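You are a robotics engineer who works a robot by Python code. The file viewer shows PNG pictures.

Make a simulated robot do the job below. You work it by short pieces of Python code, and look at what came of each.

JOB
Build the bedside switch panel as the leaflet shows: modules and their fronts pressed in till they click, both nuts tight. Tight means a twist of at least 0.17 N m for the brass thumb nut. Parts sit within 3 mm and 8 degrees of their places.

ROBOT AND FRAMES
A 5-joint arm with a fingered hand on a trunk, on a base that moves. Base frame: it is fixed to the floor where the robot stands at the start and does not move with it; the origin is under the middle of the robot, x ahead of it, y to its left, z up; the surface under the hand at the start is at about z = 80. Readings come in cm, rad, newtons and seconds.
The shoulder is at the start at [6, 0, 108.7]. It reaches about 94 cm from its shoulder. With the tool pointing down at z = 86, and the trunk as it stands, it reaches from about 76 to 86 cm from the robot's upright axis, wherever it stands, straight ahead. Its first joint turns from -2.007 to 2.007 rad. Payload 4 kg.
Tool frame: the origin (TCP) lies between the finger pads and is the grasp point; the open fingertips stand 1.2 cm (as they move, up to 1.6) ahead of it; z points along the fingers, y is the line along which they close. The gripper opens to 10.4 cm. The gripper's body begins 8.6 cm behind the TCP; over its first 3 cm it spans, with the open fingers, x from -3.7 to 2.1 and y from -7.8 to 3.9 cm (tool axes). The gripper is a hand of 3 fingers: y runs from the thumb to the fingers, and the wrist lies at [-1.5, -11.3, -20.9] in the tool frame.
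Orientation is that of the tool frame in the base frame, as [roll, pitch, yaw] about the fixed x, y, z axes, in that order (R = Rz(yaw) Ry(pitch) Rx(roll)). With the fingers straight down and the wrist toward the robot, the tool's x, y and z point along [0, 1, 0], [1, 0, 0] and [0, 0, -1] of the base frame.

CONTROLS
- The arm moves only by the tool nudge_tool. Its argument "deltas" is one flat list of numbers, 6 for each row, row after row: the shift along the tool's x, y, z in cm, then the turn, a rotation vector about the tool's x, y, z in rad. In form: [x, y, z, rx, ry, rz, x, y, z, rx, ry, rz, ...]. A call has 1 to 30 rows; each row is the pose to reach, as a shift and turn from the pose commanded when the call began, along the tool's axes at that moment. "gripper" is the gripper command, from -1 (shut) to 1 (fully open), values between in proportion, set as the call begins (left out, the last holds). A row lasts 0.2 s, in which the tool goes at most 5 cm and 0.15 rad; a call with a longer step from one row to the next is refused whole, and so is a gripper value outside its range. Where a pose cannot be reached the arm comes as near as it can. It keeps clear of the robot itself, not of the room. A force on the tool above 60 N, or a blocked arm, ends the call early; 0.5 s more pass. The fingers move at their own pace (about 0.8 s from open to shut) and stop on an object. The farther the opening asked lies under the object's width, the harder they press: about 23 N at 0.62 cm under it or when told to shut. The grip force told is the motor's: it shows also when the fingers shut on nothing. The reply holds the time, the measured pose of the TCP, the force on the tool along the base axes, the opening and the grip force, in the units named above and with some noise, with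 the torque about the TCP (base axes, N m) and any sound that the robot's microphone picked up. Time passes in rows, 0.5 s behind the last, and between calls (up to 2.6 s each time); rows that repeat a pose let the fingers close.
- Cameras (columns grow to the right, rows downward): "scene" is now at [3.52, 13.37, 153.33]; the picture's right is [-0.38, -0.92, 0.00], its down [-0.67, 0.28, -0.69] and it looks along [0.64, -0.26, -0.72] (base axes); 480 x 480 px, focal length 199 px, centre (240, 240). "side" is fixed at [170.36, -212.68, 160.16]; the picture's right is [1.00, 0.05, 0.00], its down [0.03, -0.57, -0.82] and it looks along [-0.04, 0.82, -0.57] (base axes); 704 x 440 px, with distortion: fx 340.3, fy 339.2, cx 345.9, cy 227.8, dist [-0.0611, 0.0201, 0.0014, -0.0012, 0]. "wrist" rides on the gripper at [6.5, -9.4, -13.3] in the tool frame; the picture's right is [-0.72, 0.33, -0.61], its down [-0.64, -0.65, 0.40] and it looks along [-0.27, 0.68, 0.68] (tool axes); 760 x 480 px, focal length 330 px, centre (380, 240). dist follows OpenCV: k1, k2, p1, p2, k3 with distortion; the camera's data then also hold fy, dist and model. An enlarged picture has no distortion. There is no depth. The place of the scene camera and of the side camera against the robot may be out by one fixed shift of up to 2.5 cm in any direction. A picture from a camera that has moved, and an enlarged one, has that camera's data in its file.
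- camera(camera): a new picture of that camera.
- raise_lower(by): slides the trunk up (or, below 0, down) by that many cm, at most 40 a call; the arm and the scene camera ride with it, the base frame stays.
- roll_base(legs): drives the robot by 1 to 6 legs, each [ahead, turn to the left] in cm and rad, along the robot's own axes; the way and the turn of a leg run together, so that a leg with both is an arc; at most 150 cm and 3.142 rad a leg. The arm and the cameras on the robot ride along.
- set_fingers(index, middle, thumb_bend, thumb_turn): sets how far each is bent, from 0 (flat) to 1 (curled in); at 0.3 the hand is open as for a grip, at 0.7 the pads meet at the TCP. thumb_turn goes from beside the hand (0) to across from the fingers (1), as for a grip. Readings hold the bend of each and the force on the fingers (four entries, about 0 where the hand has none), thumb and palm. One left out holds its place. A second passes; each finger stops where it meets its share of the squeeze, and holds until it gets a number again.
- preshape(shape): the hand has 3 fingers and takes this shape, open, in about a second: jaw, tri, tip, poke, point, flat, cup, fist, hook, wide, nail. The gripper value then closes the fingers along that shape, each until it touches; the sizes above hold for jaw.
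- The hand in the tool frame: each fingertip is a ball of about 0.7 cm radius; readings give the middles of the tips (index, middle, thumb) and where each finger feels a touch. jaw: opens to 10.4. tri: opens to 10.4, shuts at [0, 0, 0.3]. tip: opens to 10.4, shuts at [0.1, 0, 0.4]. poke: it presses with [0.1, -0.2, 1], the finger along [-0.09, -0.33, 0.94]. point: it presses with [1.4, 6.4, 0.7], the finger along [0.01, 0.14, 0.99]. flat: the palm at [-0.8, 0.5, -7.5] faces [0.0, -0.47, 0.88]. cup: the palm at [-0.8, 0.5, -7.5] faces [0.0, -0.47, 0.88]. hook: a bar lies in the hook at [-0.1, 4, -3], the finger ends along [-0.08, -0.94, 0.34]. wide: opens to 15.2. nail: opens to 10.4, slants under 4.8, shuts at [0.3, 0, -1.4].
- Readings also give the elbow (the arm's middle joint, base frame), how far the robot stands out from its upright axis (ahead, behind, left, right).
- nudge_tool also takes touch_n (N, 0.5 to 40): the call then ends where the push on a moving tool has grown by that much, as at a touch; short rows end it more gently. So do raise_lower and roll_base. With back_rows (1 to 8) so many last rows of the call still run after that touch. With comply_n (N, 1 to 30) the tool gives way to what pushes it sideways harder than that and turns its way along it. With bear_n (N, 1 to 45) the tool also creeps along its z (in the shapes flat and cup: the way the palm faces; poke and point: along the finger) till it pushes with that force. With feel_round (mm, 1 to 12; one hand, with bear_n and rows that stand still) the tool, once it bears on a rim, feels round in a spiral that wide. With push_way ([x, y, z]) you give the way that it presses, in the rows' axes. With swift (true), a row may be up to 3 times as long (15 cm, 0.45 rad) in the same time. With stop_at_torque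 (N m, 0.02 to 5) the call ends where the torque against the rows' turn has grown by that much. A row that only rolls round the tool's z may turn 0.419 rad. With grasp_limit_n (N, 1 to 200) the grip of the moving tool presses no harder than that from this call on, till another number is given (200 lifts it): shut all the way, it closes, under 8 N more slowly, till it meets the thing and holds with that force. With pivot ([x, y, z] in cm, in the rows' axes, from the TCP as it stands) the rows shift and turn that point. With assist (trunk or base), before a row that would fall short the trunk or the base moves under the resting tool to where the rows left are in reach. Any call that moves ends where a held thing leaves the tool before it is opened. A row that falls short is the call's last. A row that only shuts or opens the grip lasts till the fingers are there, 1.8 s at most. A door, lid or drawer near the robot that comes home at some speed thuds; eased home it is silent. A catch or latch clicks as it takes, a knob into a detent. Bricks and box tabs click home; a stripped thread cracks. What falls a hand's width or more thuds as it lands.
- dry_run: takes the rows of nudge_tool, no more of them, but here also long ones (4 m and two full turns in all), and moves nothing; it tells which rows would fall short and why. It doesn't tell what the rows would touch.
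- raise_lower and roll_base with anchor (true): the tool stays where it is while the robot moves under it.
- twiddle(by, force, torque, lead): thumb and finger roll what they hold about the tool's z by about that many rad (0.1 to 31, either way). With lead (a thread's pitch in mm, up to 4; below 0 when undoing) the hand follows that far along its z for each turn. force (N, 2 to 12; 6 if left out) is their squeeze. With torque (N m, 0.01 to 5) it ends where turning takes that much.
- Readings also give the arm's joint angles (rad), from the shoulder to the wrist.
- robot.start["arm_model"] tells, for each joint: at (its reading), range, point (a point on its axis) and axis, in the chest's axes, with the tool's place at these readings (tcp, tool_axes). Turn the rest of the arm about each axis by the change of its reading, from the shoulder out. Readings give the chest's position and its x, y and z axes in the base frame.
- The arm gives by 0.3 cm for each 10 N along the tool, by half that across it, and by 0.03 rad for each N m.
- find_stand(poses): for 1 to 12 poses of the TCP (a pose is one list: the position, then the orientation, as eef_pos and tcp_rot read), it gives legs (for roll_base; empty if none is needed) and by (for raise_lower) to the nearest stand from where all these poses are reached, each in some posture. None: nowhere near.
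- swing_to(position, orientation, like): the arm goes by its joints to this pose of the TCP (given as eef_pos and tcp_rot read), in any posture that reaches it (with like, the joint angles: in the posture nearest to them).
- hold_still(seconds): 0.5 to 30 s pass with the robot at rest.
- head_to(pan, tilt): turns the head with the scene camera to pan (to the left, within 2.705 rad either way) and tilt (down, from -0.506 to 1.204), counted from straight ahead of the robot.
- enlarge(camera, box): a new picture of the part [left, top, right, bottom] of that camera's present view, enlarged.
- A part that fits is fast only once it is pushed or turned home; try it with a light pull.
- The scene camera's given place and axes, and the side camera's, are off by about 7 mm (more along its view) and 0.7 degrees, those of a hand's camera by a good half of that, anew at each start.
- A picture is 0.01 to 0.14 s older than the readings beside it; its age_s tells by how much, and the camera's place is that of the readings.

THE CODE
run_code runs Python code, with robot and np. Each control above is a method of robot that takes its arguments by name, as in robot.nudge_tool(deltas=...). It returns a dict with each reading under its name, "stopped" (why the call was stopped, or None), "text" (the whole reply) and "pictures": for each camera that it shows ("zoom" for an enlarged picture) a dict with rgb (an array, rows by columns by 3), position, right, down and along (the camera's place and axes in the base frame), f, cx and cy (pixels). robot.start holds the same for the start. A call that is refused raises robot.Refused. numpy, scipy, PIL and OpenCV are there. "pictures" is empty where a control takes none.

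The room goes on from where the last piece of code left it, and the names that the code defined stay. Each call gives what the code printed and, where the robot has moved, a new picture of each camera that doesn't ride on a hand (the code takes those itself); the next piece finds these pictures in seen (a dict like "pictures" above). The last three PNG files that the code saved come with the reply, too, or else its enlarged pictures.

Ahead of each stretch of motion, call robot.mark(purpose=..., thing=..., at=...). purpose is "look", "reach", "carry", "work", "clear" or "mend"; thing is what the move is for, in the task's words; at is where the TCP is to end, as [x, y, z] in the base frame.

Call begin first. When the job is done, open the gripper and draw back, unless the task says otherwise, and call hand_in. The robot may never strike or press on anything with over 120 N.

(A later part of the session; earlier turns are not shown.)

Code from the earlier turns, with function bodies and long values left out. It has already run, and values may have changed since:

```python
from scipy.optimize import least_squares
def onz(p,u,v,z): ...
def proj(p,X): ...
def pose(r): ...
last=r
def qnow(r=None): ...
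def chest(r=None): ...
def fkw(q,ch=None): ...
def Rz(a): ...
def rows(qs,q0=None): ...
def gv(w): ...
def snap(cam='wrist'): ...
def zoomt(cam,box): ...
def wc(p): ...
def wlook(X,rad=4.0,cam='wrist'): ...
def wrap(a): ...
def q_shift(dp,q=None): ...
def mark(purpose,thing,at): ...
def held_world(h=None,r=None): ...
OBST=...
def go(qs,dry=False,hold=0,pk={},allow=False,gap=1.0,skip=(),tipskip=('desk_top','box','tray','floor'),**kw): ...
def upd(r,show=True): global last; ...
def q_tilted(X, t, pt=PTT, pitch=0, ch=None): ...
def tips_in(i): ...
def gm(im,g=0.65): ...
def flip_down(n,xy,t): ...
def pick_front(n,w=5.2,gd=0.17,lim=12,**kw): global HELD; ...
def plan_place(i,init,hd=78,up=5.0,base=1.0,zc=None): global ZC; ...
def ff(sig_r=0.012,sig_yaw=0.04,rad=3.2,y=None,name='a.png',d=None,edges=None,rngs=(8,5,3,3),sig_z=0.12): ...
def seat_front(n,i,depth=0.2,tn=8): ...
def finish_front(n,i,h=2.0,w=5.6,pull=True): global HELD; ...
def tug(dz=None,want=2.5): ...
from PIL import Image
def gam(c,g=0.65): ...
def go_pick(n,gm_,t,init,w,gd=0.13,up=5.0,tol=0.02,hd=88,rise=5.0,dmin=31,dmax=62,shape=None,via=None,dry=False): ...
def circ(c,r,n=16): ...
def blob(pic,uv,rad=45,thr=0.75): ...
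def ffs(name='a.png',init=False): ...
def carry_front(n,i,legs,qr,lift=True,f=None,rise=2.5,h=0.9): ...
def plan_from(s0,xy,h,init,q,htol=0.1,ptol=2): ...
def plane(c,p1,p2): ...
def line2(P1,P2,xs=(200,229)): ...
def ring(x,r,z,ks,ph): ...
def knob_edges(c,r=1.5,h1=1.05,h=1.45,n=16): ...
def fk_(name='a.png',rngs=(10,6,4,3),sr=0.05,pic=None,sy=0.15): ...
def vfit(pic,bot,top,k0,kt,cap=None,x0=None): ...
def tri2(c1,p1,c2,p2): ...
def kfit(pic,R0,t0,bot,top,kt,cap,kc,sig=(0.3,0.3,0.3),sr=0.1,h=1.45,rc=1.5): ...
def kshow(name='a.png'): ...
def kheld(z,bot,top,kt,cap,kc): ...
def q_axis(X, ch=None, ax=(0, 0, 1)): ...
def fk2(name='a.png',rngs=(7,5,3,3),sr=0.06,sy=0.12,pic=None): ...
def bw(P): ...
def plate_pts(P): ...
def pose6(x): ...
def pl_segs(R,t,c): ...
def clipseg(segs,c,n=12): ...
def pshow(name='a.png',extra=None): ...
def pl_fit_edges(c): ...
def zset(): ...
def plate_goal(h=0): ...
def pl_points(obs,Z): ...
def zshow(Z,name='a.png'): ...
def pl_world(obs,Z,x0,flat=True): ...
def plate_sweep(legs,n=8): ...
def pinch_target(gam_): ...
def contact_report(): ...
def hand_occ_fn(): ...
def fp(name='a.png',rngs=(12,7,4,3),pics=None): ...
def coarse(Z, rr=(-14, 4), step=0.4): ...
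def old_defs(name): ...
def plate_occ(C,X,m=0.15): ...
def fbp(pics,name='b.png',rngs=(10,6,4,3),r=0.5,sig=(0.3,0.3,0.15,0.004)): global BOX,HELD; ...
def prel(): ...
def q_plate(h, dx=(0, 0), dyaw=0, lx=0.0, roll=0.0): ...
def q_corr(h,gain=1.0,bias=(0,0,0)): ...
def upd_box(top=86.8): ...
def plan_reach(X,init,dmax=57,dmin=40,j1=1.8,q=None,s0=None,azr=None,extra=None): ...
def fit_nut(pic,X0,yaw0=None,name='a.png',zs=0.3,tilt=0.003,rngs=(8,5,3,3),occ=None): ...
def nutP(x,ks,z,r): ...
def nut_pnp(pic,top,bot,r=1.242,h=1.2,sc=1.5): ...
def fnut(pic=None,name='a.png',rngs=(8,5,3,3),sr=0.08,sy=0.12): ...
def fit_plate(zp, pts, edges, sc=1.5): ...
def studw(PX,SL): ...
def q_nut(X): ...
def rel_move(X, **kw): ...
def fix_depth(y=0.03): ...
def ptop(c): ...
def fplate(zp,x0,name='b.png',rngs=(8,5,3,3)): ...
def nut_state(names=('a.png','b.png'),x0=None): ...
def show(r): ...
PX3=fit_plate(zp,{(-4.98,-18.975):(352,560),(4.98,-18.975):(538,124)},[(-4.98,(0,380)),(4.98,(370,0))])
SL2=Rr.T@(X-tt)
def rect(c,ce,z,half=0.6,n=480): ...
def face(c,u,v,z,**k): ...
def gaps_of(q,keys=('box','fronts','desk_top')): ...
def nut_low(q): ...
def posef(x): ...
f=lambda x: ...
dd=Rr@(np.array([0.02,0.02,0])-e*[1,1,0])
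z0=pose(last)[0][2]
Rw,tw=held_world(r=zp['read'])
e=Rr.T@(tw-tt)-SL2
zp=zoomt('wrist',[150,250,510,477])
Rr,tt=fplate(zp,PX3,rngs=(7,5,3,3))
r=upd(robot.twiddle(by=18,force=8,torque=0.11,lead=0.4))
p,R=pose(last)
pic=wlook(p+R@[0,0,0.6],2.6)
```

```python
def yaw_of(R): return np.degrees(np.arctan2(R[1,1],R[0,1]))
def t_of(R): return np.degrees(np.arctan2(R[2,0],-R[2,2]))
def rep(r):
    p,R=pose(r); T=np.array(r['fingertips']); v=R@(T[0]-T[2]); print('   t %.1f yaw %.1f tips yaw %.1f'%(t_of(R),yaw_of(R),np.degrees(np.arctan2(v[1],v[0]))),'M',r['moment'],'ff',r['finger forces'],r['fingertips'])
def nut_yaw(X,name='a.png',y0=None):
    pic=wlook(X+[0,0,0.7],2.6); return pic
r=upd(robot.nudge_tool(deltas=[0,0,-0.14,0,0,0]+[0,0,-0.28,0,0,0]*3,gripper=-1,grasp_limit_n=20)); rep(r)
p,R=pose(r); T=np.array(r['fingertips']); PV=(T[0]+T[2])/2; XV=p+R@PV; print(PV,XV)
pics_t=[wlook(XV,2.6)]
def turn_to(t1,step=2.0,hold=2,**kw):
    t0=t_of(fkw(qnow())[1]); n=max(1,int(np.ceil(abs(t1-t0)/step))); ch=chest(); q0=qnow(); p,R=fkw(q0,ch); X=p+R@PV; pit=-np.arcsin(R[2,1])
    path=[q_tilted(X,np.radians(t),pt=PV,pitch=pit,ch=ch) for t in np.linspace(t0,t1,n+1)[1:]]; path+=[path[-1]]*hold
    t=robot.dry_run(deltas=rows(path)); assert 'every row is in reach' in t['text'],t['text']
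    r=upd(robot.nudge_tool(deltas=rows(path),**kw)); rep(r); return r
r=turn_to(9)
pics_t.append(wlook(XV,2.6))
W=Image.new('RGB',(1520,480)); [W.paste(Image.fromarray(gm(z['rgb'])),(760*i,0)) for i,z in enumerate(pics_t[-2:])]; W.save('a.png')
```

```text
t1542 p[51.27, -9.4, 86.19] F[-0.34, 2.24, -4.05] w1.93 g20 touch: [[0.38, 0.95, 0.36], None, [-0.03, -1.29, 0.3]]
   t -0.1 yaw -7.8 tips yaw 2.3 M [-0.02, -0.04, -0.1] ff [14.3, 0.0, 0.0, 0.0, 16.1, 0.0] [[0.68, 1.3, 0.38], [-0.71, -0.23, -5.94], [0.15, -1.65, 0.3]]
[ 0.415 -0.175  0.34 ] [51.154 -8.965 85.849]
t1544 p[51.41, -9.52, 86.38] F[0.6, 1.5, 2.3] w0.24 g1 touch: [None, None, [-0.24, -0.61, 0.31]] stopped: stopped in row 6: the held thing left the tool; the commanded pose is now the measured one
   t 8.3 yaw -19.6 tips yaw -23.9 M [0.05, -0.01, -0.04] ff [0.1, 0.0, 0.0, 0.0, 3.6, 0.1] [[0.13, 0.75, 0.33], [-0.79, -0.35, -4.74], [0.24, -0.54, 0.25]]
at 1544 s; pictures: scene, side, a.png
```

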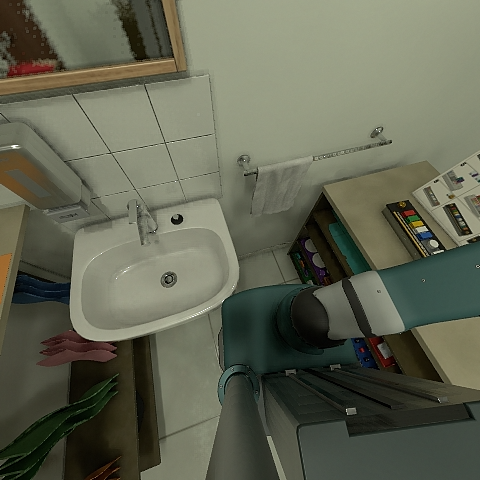

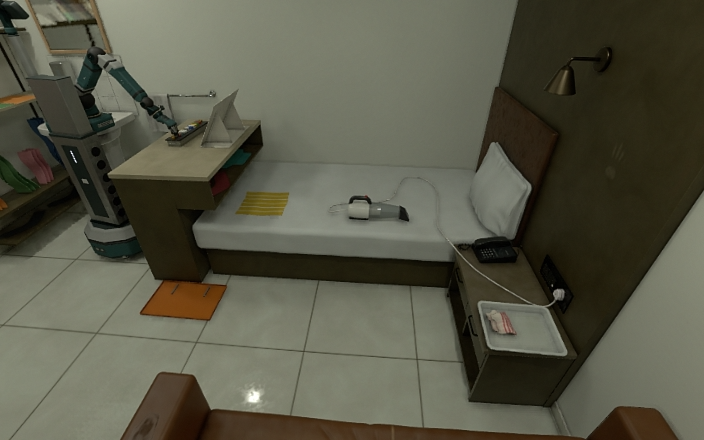

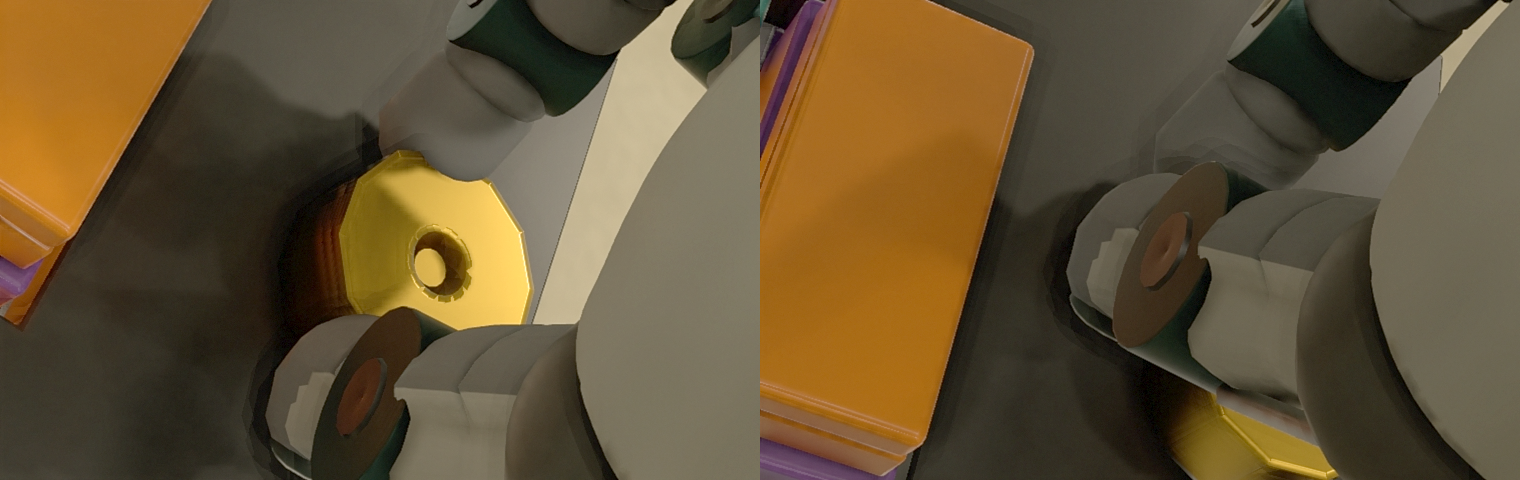

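```python
print(last['text'])
w1=snap(); Image.fromarray(gm(w1['rgb'])).save('a.png')
zp=zoomt('wrist',[150,250,510,477]); Image.fromarray(gm(zp['rgb'])).resize((1140,720),Image.LANCZOS).save('b.png')
zc=wlook(pose(last)[0],5,'side'); Image.fromarray(gm(zc['rgb'])).resize((1408,880),Image.LANCZOS).save('c.png')
```

```text
clock: 1543.9
eef_pos: [51.41, -9.52, 86.38]
tcp_rot: [3.135, -0.145, 1.23]
contact_force: [0.6, 1.5, 2.3]
moment: [0.05, -0.01, -0.04]
width: 0.24
grasp_force: 0.6
shape: tip
bend: [0.68, 0.93, 0.71, 1.0]
finger forces: [0.1, 0.0, 0.0, 0.0, 3.6, 0.1]
fingertips: [[0.13, 0.75, 0.33], [-0.79, -0.35, -4.74], [0.24, -0.54, 0.25]]
touch: [-, -, [-0.24, -0.61, 0.31]]
joint angles: [1.487, 0.602, 0.0, 1.902, 0.0, -0.03, 0.236]
elbow: [15.55, -6.12, 133.07]
joints allow a turn about the tool's z of: [0.0, 0.0]
trunk travel left (down, up): [-58.5, 40.5]
robot x, y, heading: [-8.37, -8.34, 1.331]
stands out: [28.6, 28.6, 32.6, 62.2]
chest position: [-8.41, -8.58, 107.24]
chest axes: [[0.2344, 0.9722, -0.0002], [-0.9722, 0.2344, -0.0001], [0.0, 0.0002, 1.0]]
head pan, tilt: [-0.098, 1.101]
stops so far: 2
stopped in row 6: the held thing left the tool; the commanded pose is now the measured one
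at 1544 s; pictures: a.png, b.png, c.png
```

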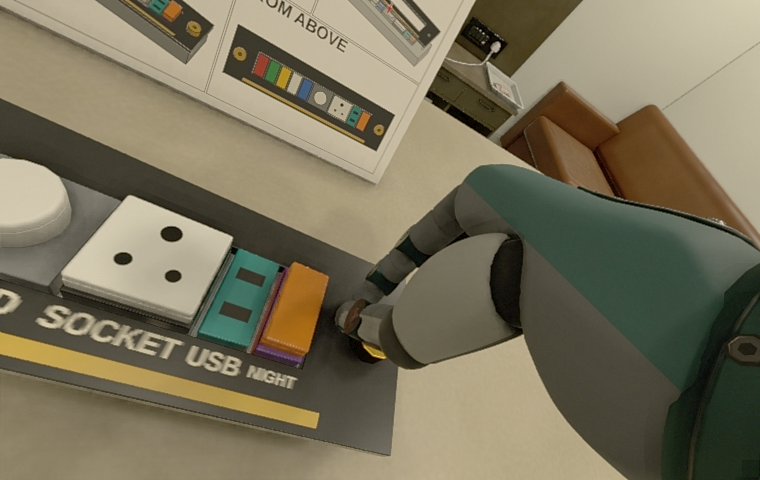

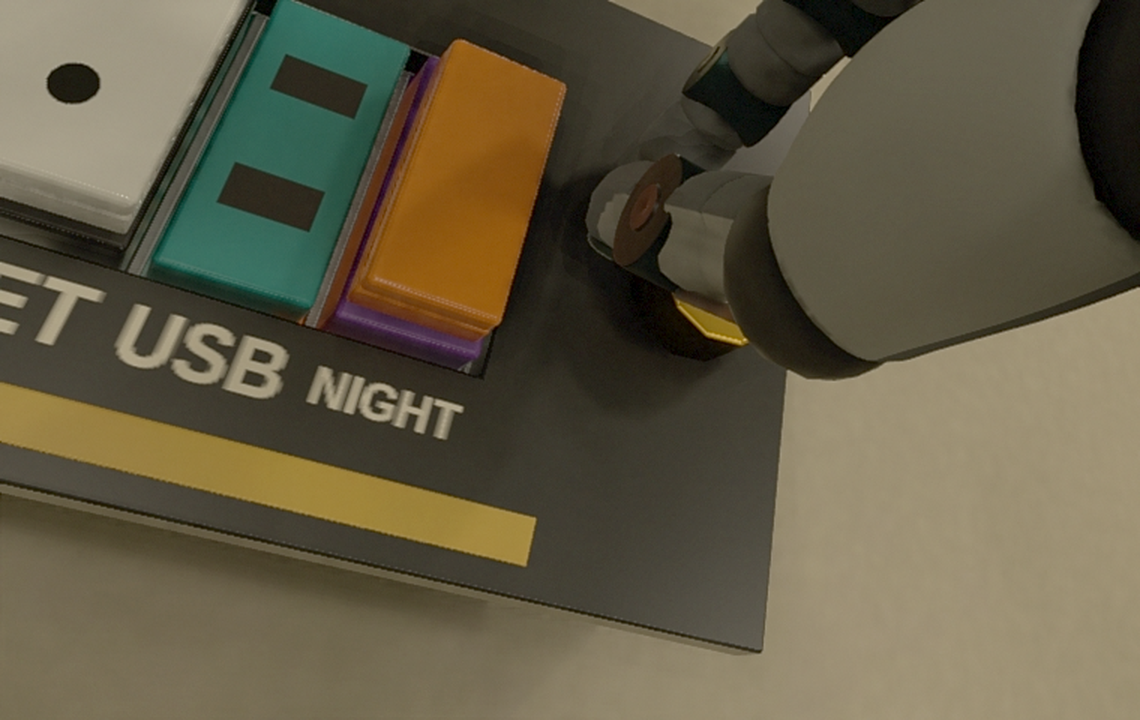

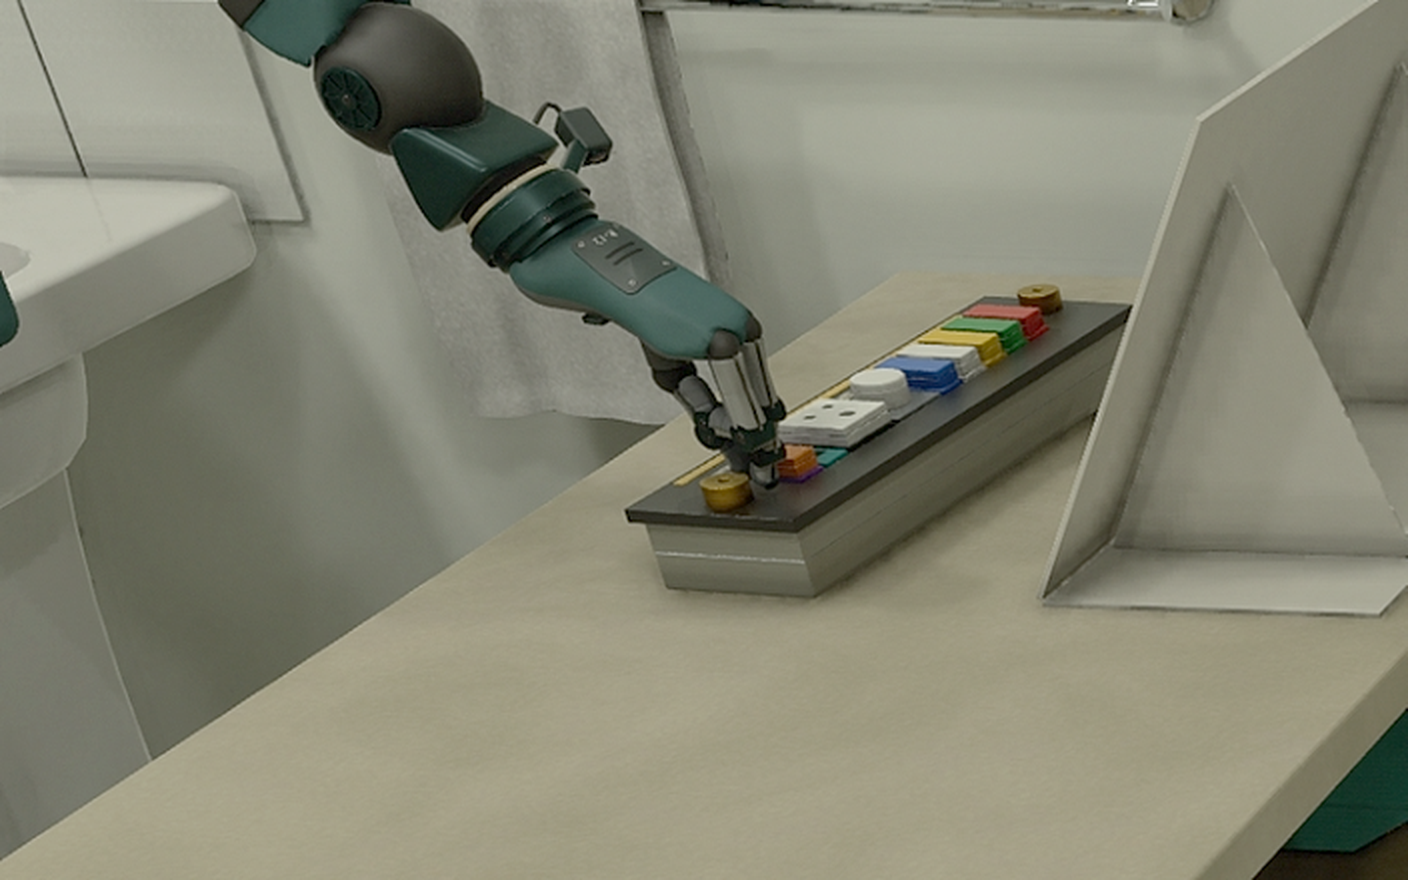

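```python
PX4=fit_plate(zp,{(-4.98,-18.975):(762,650)},[(-4.98,(0,486)),(4.98,(608,0)),(4.98,(712,50))])
Rr,tt=fplate(zp,PX4,rngs=(5,4,3,3)); NB=Rr@[0.1,-16.98,0.82]+tt; print(NB)
BOX=np.array([PX4[0],PX4[1],PX4[3],83.98]); upd_box(84.8)
def upd_fronts(): OBST['fronts']=([tuple((Rz(BOX[2])@[sx*2.4,sy*13.7,0])[:2]+BOX[:2]) for sx,sy in((1,1),(-1,1),(-1,-1),(1,-1))],80,86.6)
upd_fronts(); NB[2]=84.83
mark('mend','second brass thumb nut',NB+[0,0,1.25])
r=go([q_shift([0.05,0.15,0.5]),q_shift([0.05,0.15,1.7])],pk=dict(vmax=0.8,vend=0.6,acc=0.3,blend=0.3),gap=-9,skip=('box','fronts'))
qe=q_tilted(NB+[0,0,2.8],0,pt=np.array([0.85,-0.03,0.35]))
r=go([qe],pk=dict(vmax=1.0,vend=0.3,acc=0.4),gripper=gv(3.2),gap=-9,skip=('box','fronts')); rep(r); print(r['bend'])
r=upd(robot.set_fingers(thumb_turn=0.87)); rep(r); print(r['bend'])
pic=wlook(NB+[0,0,1.5],3.2); Image.fromarray(gm(pic['rgb'])).resize((1140,720),Image.LANCZOS).save('a.png')
```

```text
plate [52.029  6.17  83.972] -5.38 [-0.1  0.4 -0.5  2.  -2.1]
plate at stud [ 50.386 -10.719  84.898] yaw -5.73 [0.02 0.05] 89 0.99 [0.006 0.033 0.032 0.001 0.004 0.004]
[ 50.487 -10.709  84.898]
t1545 p[51.31, -9.5, 87.91] F[0.8, -0.6, 0.7] w0.04 g20
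t1547 p[50.43, -11.38, 87.96] F[-1.5, -0.4, 0.4] w3.25 g0
   t -0.0 yaw -10.0 tips yaw -10.5 M [-0.01, 0.01, 0.03] ff [0.0, 0.0, 0.1, 0.1, 0.0, 0.1] [[-0.07, 2.29, 0.42], [-0.87, -0.32, -4.74], [-0.03, -2.41, 0.27]]
[0.57, 0.93, 0.58, 1.0]
t1548 p[50.43, -11.38, 87.95] F[-0.1, 0.0, 0.04] w3.75 g0
   t -0.0 yaw -10.1 tips yaw -29.8 M [0.03, 0.02, -0.01] ff [0.1, 0.0, 0.0, 0.1, 0.0, 0.1] [[-0.07, 2.29, 0.42], [-0.87, -0.32, -4.74], [1.68, -2.6, 0.21]]
[0.57, 0.93, 0.56, 0.91]
at 1548 s; pictures: scene, side, b.png, a.png
```

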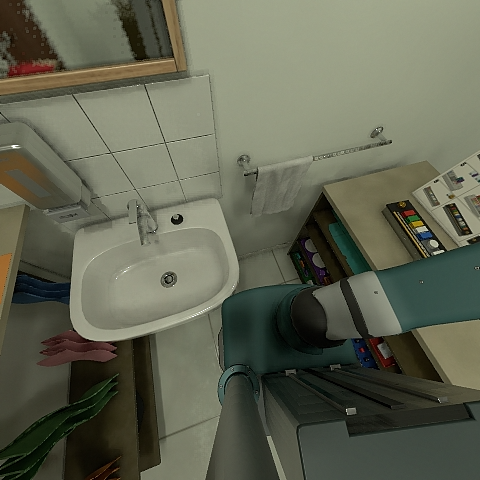

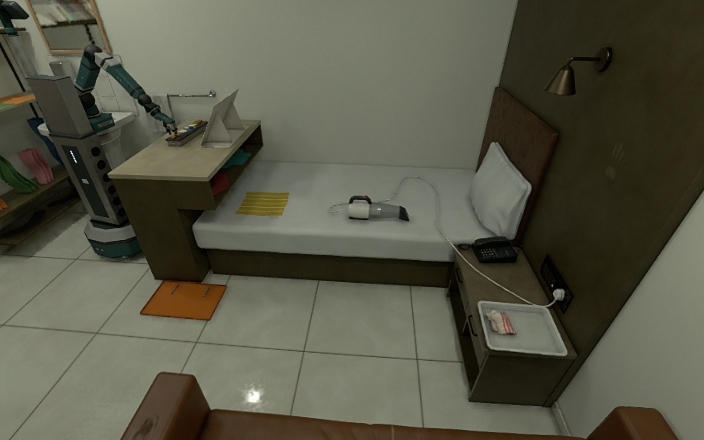

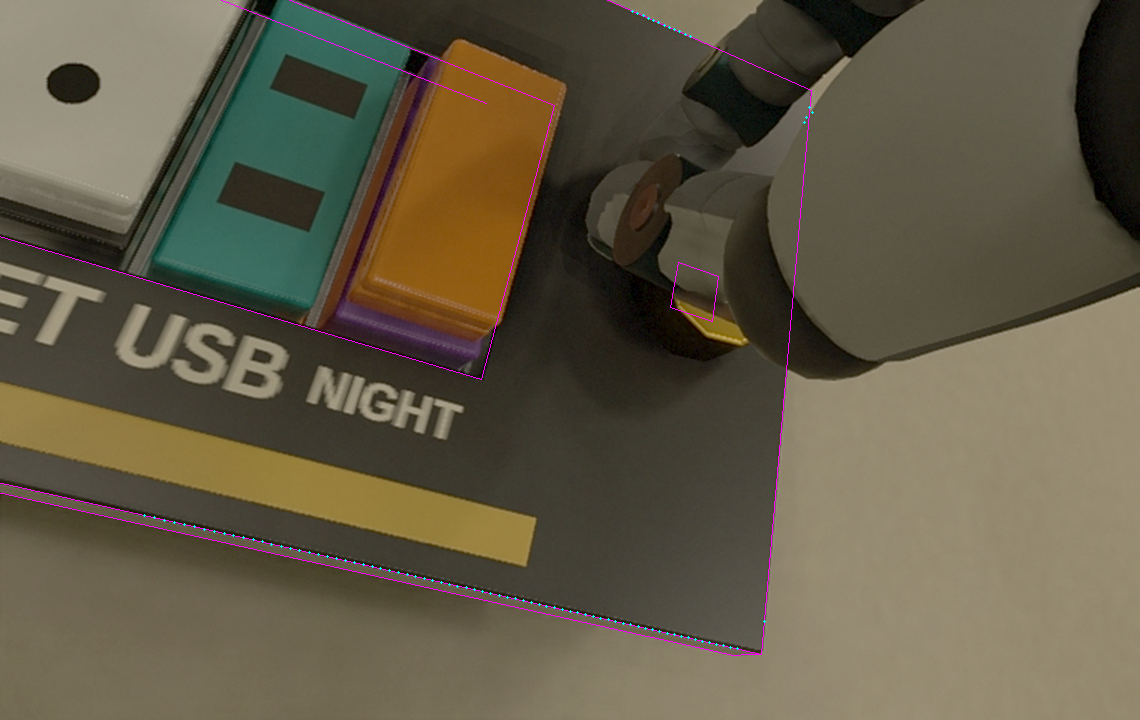

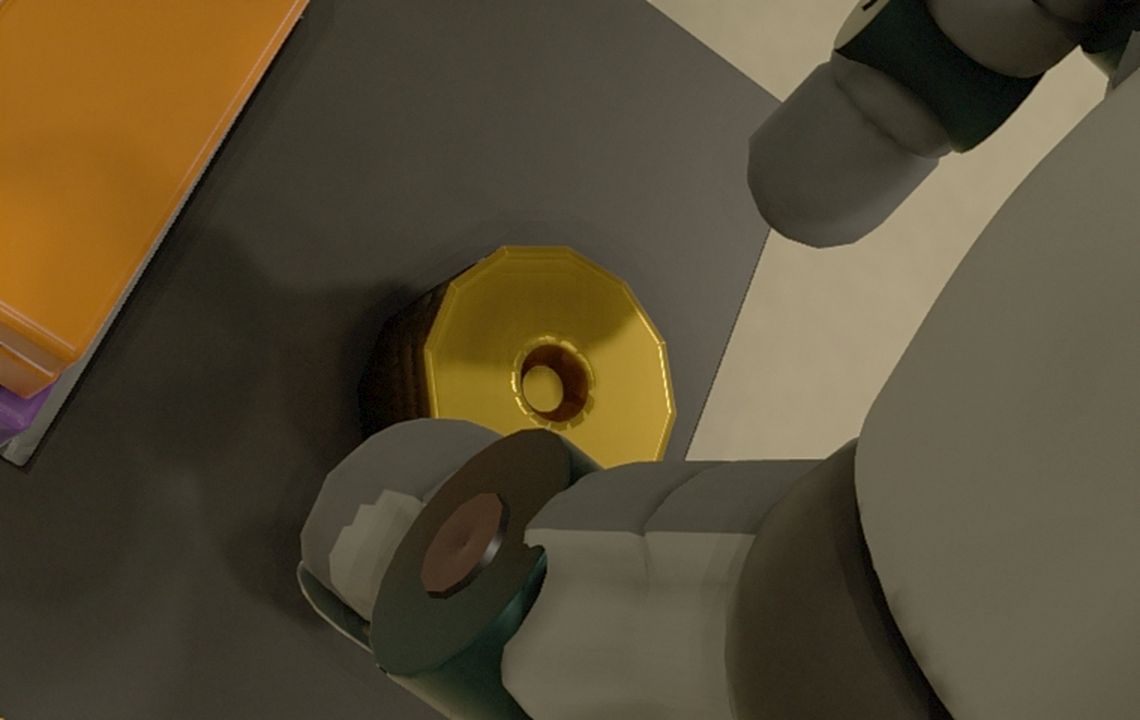

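```python
def nut_top(pic,top,z0,sz=0.08,sc=1.5,y0=None):
    c=wc(pic); ks=list(top.keys()); U=np.array(list(top.values()),float)/sc; P=np.array([onz(c,u_,v_,z0+1.2) for u_,v_ in U])
    f=lambda x:np.r_[(proj(c,nutP(x,ks,1.2,1.235))-U).ravel(),(x[2]-z0)/sz]
    s=min((least_squares(f,np.r_[P.mean(0)[:2],z0,a]) for a in np.arange(6)),key=lambda s:s.cost); print('nut',s.x[:3].round(3),'vertex 0 at %.1f'%np.degrees(wrap(s.x[3])),'res %.2f'%np.abs(s.fun).mean()); return s.x
xN=nut_top(pic,{0:(503,246),1:(570,247),2:(630,283),3:(667,342),4:(677,412),10:(424,349),11:(449,280)},84.85)
PO=np.array([0.87,-0.05,0.33]); p,R=pose(last); d=xN[:3]+[0,0,0.95]-(p+R@PO); print(d)
mark('work','second brass thumb nut',p+d)
r=go([q_shift(d*[1,1,0.3]),q_shift(d)],pk=dict(vmax=0.6,vend=0.08,acc=0.15,blend=0.3),gap=-9,skip=('box','fronts'),touch_n=2.0); rep(r)
picT0=wlook(xN[:3]+[0,0,0.9],2.6); Image.fromarray(gm(picT0['rgb'])).resize((1140,720),Image.LANCZOS).save('a.png')
```

```text
nut [ 50.408 -10.552  84.965] vertex 0 at 42.8 res 0.98
[-0.126 -0.037 -1.705]
t1549 p[50.3, -11.4, 86.42] F[-0.2, -0.2, -0.9] w3.67 g0
   t -0.0 yaw -10.1 tips yaw -29.8 M [0.01, -0.04, -0.02] ff [0.1, 0.1, 0.0, 0.1, 0.1, 0.0] [[-0.07, 2.29, 0.42], [-0.87, -0.32, -4.74], [1.68, -2.6, 0.21]]
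at 1549 s; pictures: scene, side, a.png
```

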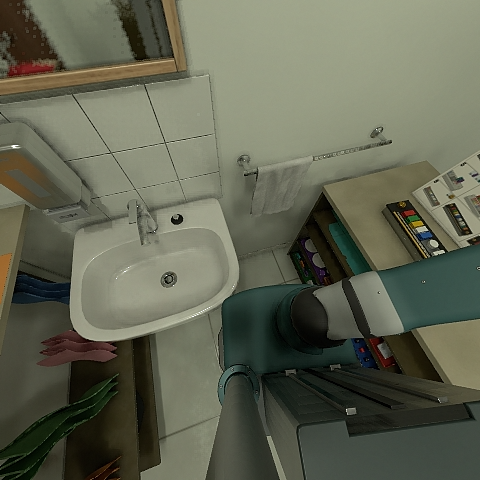

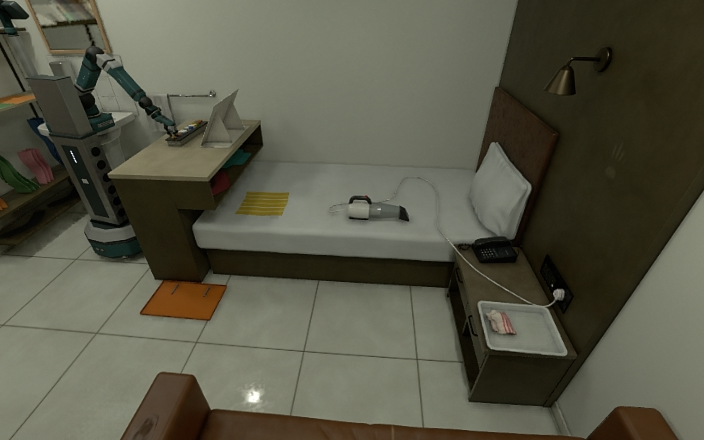

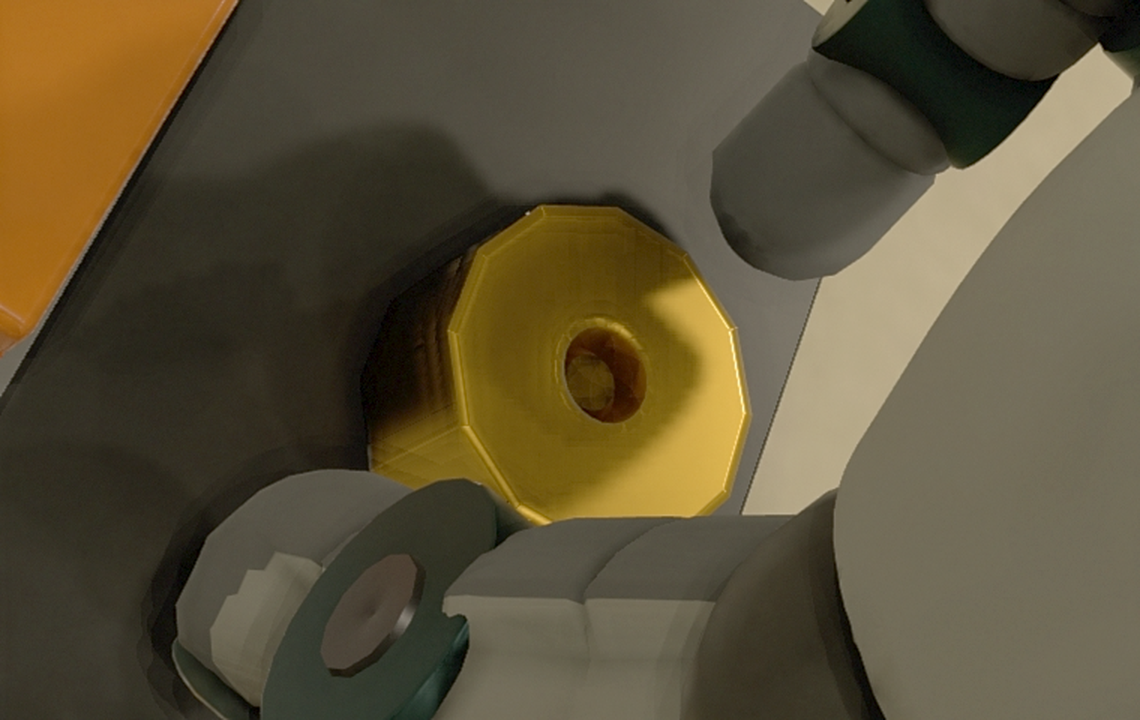

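```python
xN0=nut_top(picT0,{0:(541,205),1:(617,207),2:(687,253),3:(736,328),4:(751,415),5:(729,490),9:(462,427),10:(448,330),11:(477,247)},84.88)
p,R=pose(picT0['read']); print('nut in tool',(R.T@(xN0[:3]-p)).round(3))
nt=R.T@(xN0[:3]-p); d=R@np.array([nt[0]-0.85,0,0.28]); print(d)
r=go([q_shift(d)],pk=dict(vmax=0.15,vend=0.06,acc=0.06),gap=-9,skip=('box','fronts'),touch_n=2.0); rep(r)
picT0=wlook(xN0[:3]+[0,0,0.9],2.6); Image.fromarray(gm(picT0['rgb'])).resize((1140,720),Image.LANCZOS).save('a.png')
```

```text
nut [ 50.376 -10.612  84.899] vertex 0 at 43.2 res 0.66
nut in tool [ 0.789 -0.067  1.521]
[-0.01 -0.06 -0.28]
t1550 p[50.31, -11.65, 86.16] F[0.6, -0.1, 0.4] w3.67 g0
   t -0.0 yaw -10.1 tips yaw -29.8 M [-0.01, -0.01, -0.02] ff [0.0, 0.0, 0.0, 0.0, 0.1, 0.0] [[-0.07, 2.29, 0.42], [-0.87, -0.32, -4.74], [1.68, -2.6, 0.21]]
at 1550 s; pictures: scene, side, a.png
```

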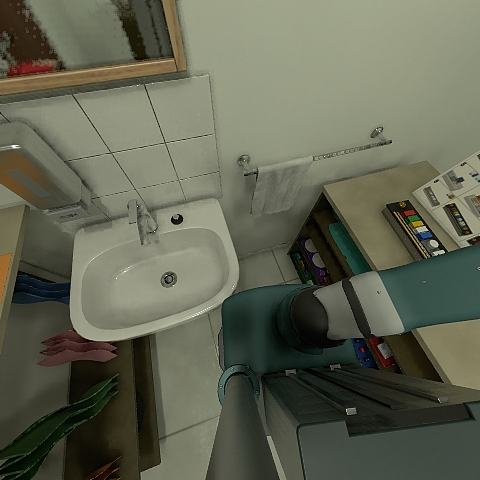

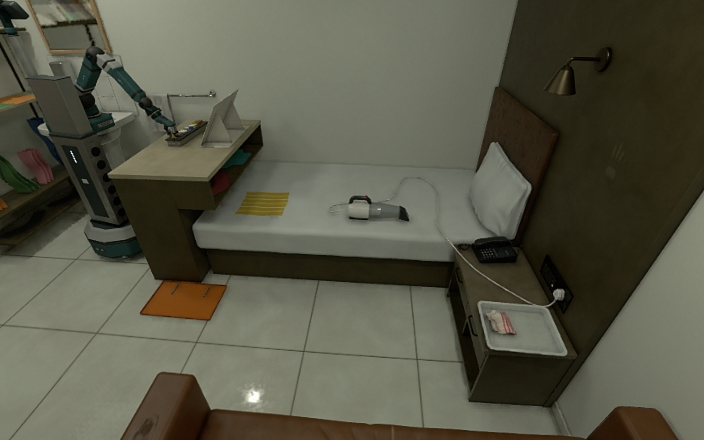

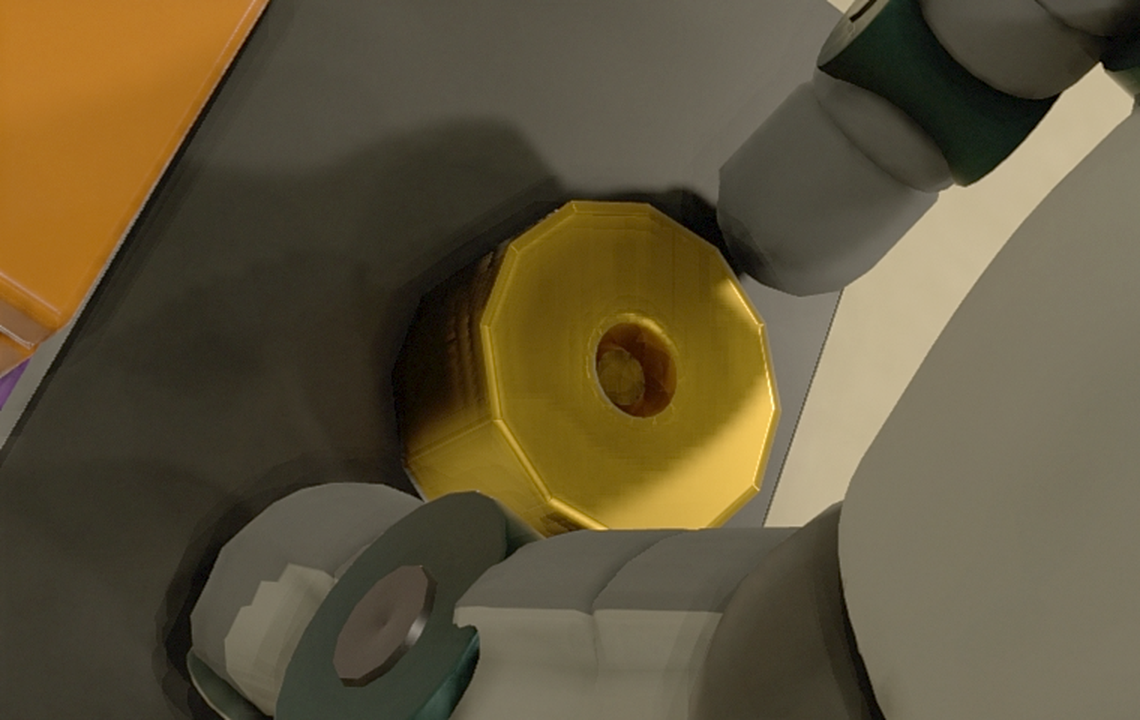

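```python
r=upd(robot.set_fingers(index=0.645,thumb_bend=0.655)); rep(r); print(r['bend'],r['touch'])
picT1=wlook(xN0[:3]+[0,0,0.9],2.6); Image.fromarray(gm(picT1['rgb'])).resize((1140,720),Image.LANCZOS).save('a.png')
print([robot.camera(camera='wrist')['moment'] for i in range(3)])
```

```text
t1552 p[50.47, -11.57, 86.12] F[1.41, -1.32, 0.45] w1.93 g4 touch: [[0.88, 1.13, 0.5], None, [1.7, -1.11, 0.28]]
   t 0.0 yaw -10.2 tips yaw -31.3 M [-0.01, -0.03, 0.0] ff [4.6, 0.0, 0.1, 0.1, 2.3, 0.1] [[0.64, 1.45, 0.48], [-0.87, -0.32, -4.74], [1.86, -1.71, 0.29]]
[0.63, 0.93, 0.66, 0.91] [[0.88, 1.13, 0.5], None, [1.7, -1.11, 0.28]]
Traceback (most recent call last):
  File "code496", line 3, in <module>
    print([robot.camera(camera='wrist')['moment'] for i in range(3)])
           ~~~~~~~~~~~~~~~~~~~~~~~~~~~~^^^^^^^^^^
KeyError: 'moment'
at 1551 s; pictures: scene, side, a.png
```

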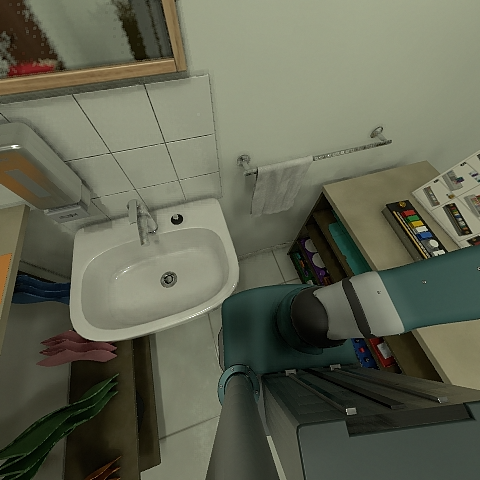

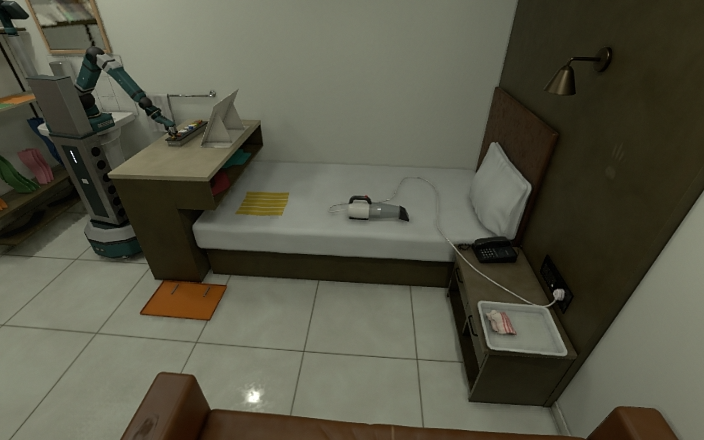

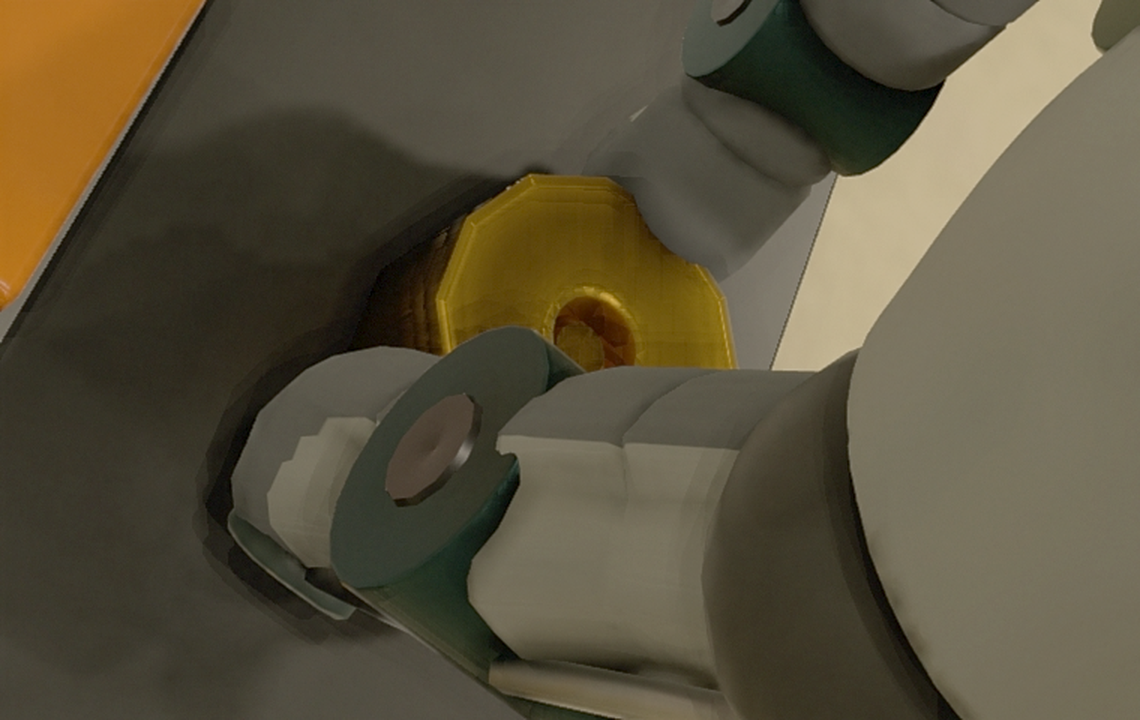

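```python
r=upd(robot.set_fingers(index=0.57,thumb_bend=0.59,thumb_turn=0.815)); rep(r); print(r['bend'])
pic=wlook(xN0[:3]+[0,0,0.9],2.6); Image.fromarray(gm(pic['rgb'])).resize((1140,720),Image.LANCZOS).save('a.png')
```

```text
t1553 p[50.24, -11.56, 86.12] F[0.33, 0.11, -0.33] w3.81 g0
   t -0.0 yaw -10.1 tips yaw -31.1 M [-0.01, 0.0, 0.0] ff [0.0, 0.1, 0.1, 0.0, 0.0, 0.0] [[0.6, 2.41, 0.52], [-0.87, -0.32, -4.74], [2.48, -2.47, 0.16]]
[0.56, 0.93, 0.59, 0.85]
at 1553 s; pictures: scene, side, a.png
```

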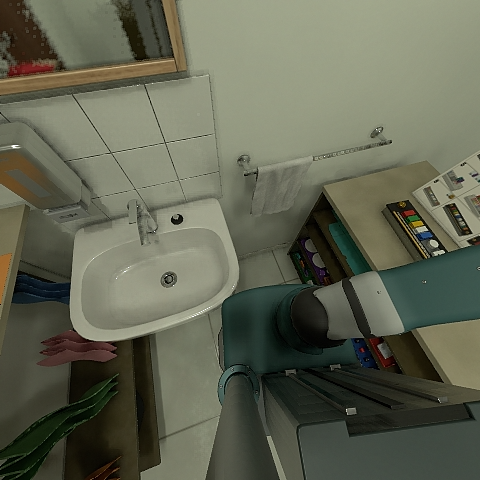

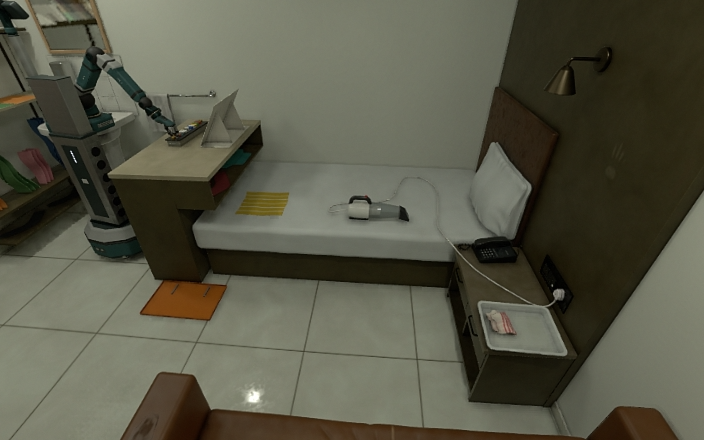

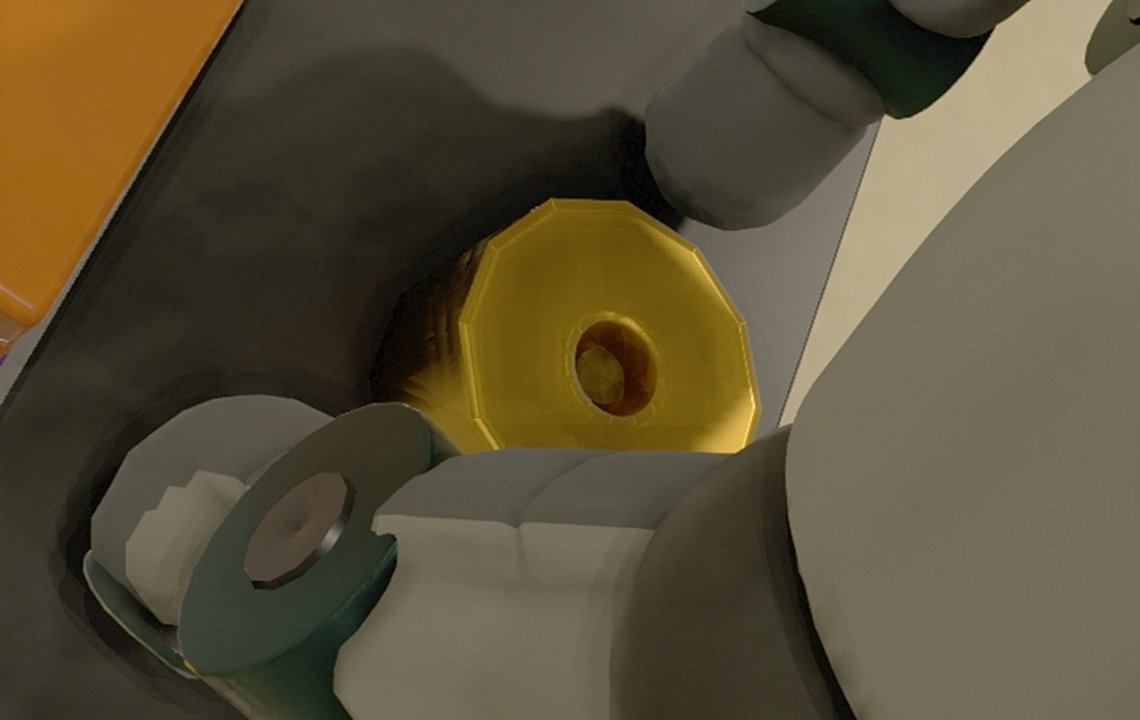

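```python
xN0=nut_top(pic,{0:(552,197),1:(628,201),2:(698,247),3:(747,322),4:(762,410),9:(472,419),10:(459,322),11:(488,239)},84.86)
p,R=pose(pic['read']); print('nut in tool',(R.T@(xN0[:3]-p)).round(3))
PO=np.array([1.58,-0.1,0.35]); PIT=np.radians(-4.5)
def q_off(X,t=0): return q_tilted(np.array(X,float),np.radians(t),pt=PO,pitch=PIT)
qe=q_off(np.r_[xN0[:2],84.86+0.93]); pe,Re=fkw(qe); print([ (pe+Re@np.array(v))[2].round(2) for v in ([0.6,1.6,0.5],[2.55,-1.8,0.2])],(p+R@np.array([0.6,2.41,0.52]))[2])
r=go([qe],pk=dict(vmax=0.5,vend=0.1,acc=0.15),gap=-9,skip=('box','fronts'),touch_n=2.0); rep(r)
picT0=wlook(xN0[:3]+[0,0,0.9],2.6); Image.fromarray(gm(picT0['rgb'])).resize((1140,720),Image.LANCZOS).save('a.png')
```

```text
nut [ 50.323 -10.647  85.006] vertex 0 at 42.9 res 0.51
nut in tool [ 0.914 -0.081  1.114]
[np.float64(85.77), np.float64(85.81)] 85.60625003583209
t1554 p[50.13, -12.08, 86.09] F[-1.2, -1.4, 0.6] w3.94 g0 touch: [None, None, [2.45, -2.75, 1.05]]
   t -0.1 yaw -10.7 tips yaw -32.9 M [0.0, -0.01, -0.01] ff [0.0, 0.0, 0.0, 0.0, 0.7, 0.0] [[0.54, 2.6, 0.36], [-0.87, -0.32, -4.74], [2.58, -2.38, 0.07]]
at 1554 s; pictures: scene, side, a.png
```

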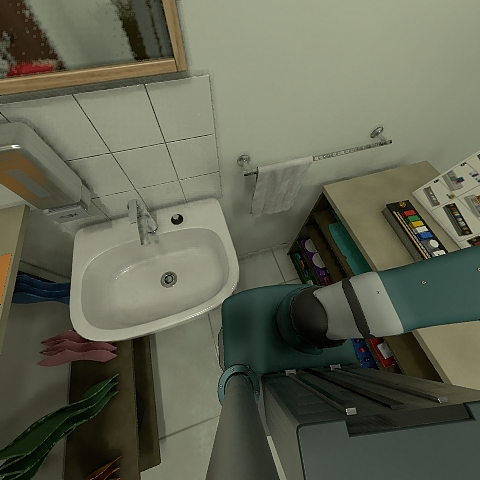

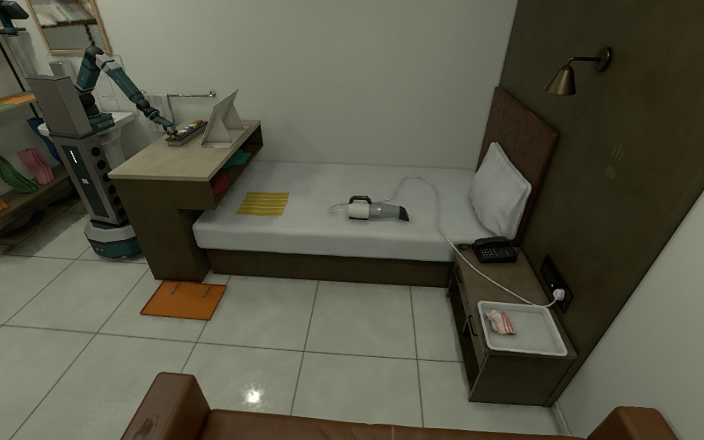

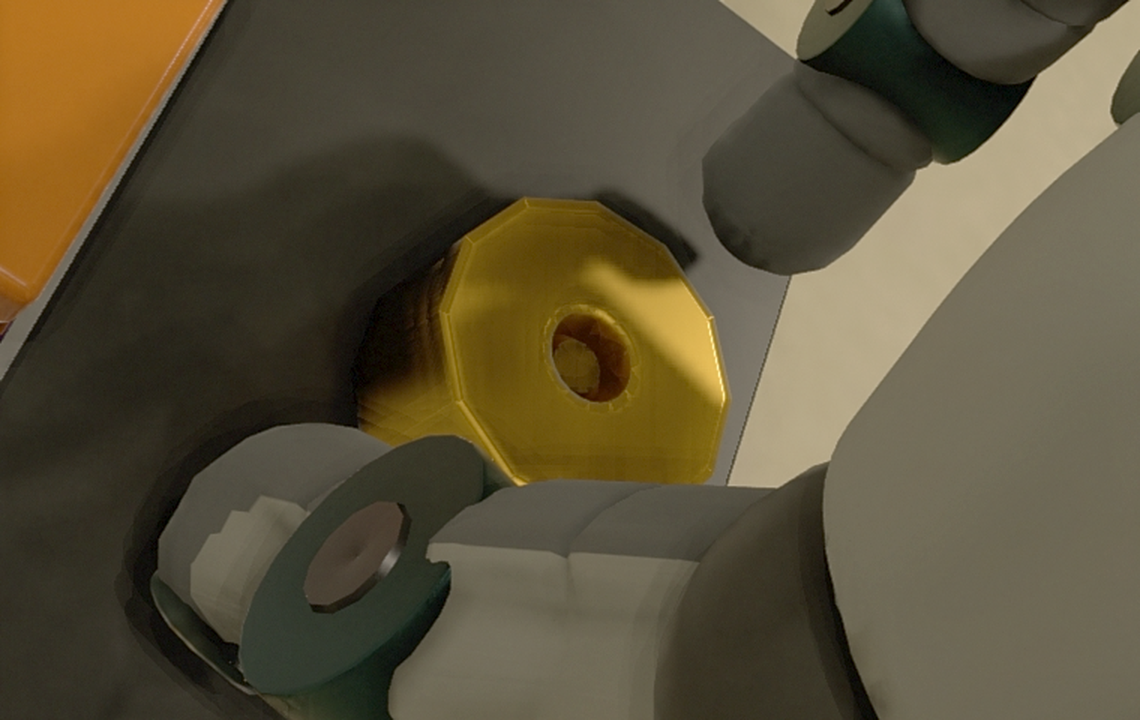

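```python
xa=nut_top(picT0,{0:(525,197),1:(598,201),2:(667,245),3:(716,317),4:(731,401),9:(455,402),10:(439,313),11:(465,234)},84.88)
p,R=pose(picT0['read']); print('nut in tool',(R.T@(xa[:3]+[0,0,0.9]-p)).round(3))
r=upd(robot.set_fingers(index=0.69,thumb_bend=0.72)); rep(r); print(r['bend'],r['touch'])
picT1=wlook(xN0[:3]+[0,0,0.9],2.6); Image.fromarray(gm(picT1['rgb'])).resize((1140,720),Image.LANCZOS).save('a.png')
```

```text
nut [ 50.28  -10.539  84.967] vertex 0 at 42.9 res 0.59
nut in tool [ 1.542 -0.156  0.209]
t1555 p[50.23, -12.0, 86.14] F[-1.0, 1.92, 0.97] w1.65 g5 touch: [[0.64, 1.29, 0.75], None, [2.32, 0.03, 0.25]]
   t -0.2 yaw -10.5 tips yaw -59.5 M [0.06, -0.06, 0.07] ff [5.6, 0.1, 0.1, 0.0, 5.3, 0.1] [[0.58, 1.69, 0.7], [-0.87, -0.32, -4.74], [2.88, -0.25, -0.17]]
[0.58, 0.93, 0.72, 0.85] [[0.64, 1.29, 0.75], None, [2.32, 0.03, 0.25]]
at 1555 s; pictures: scene, side, a.png
```

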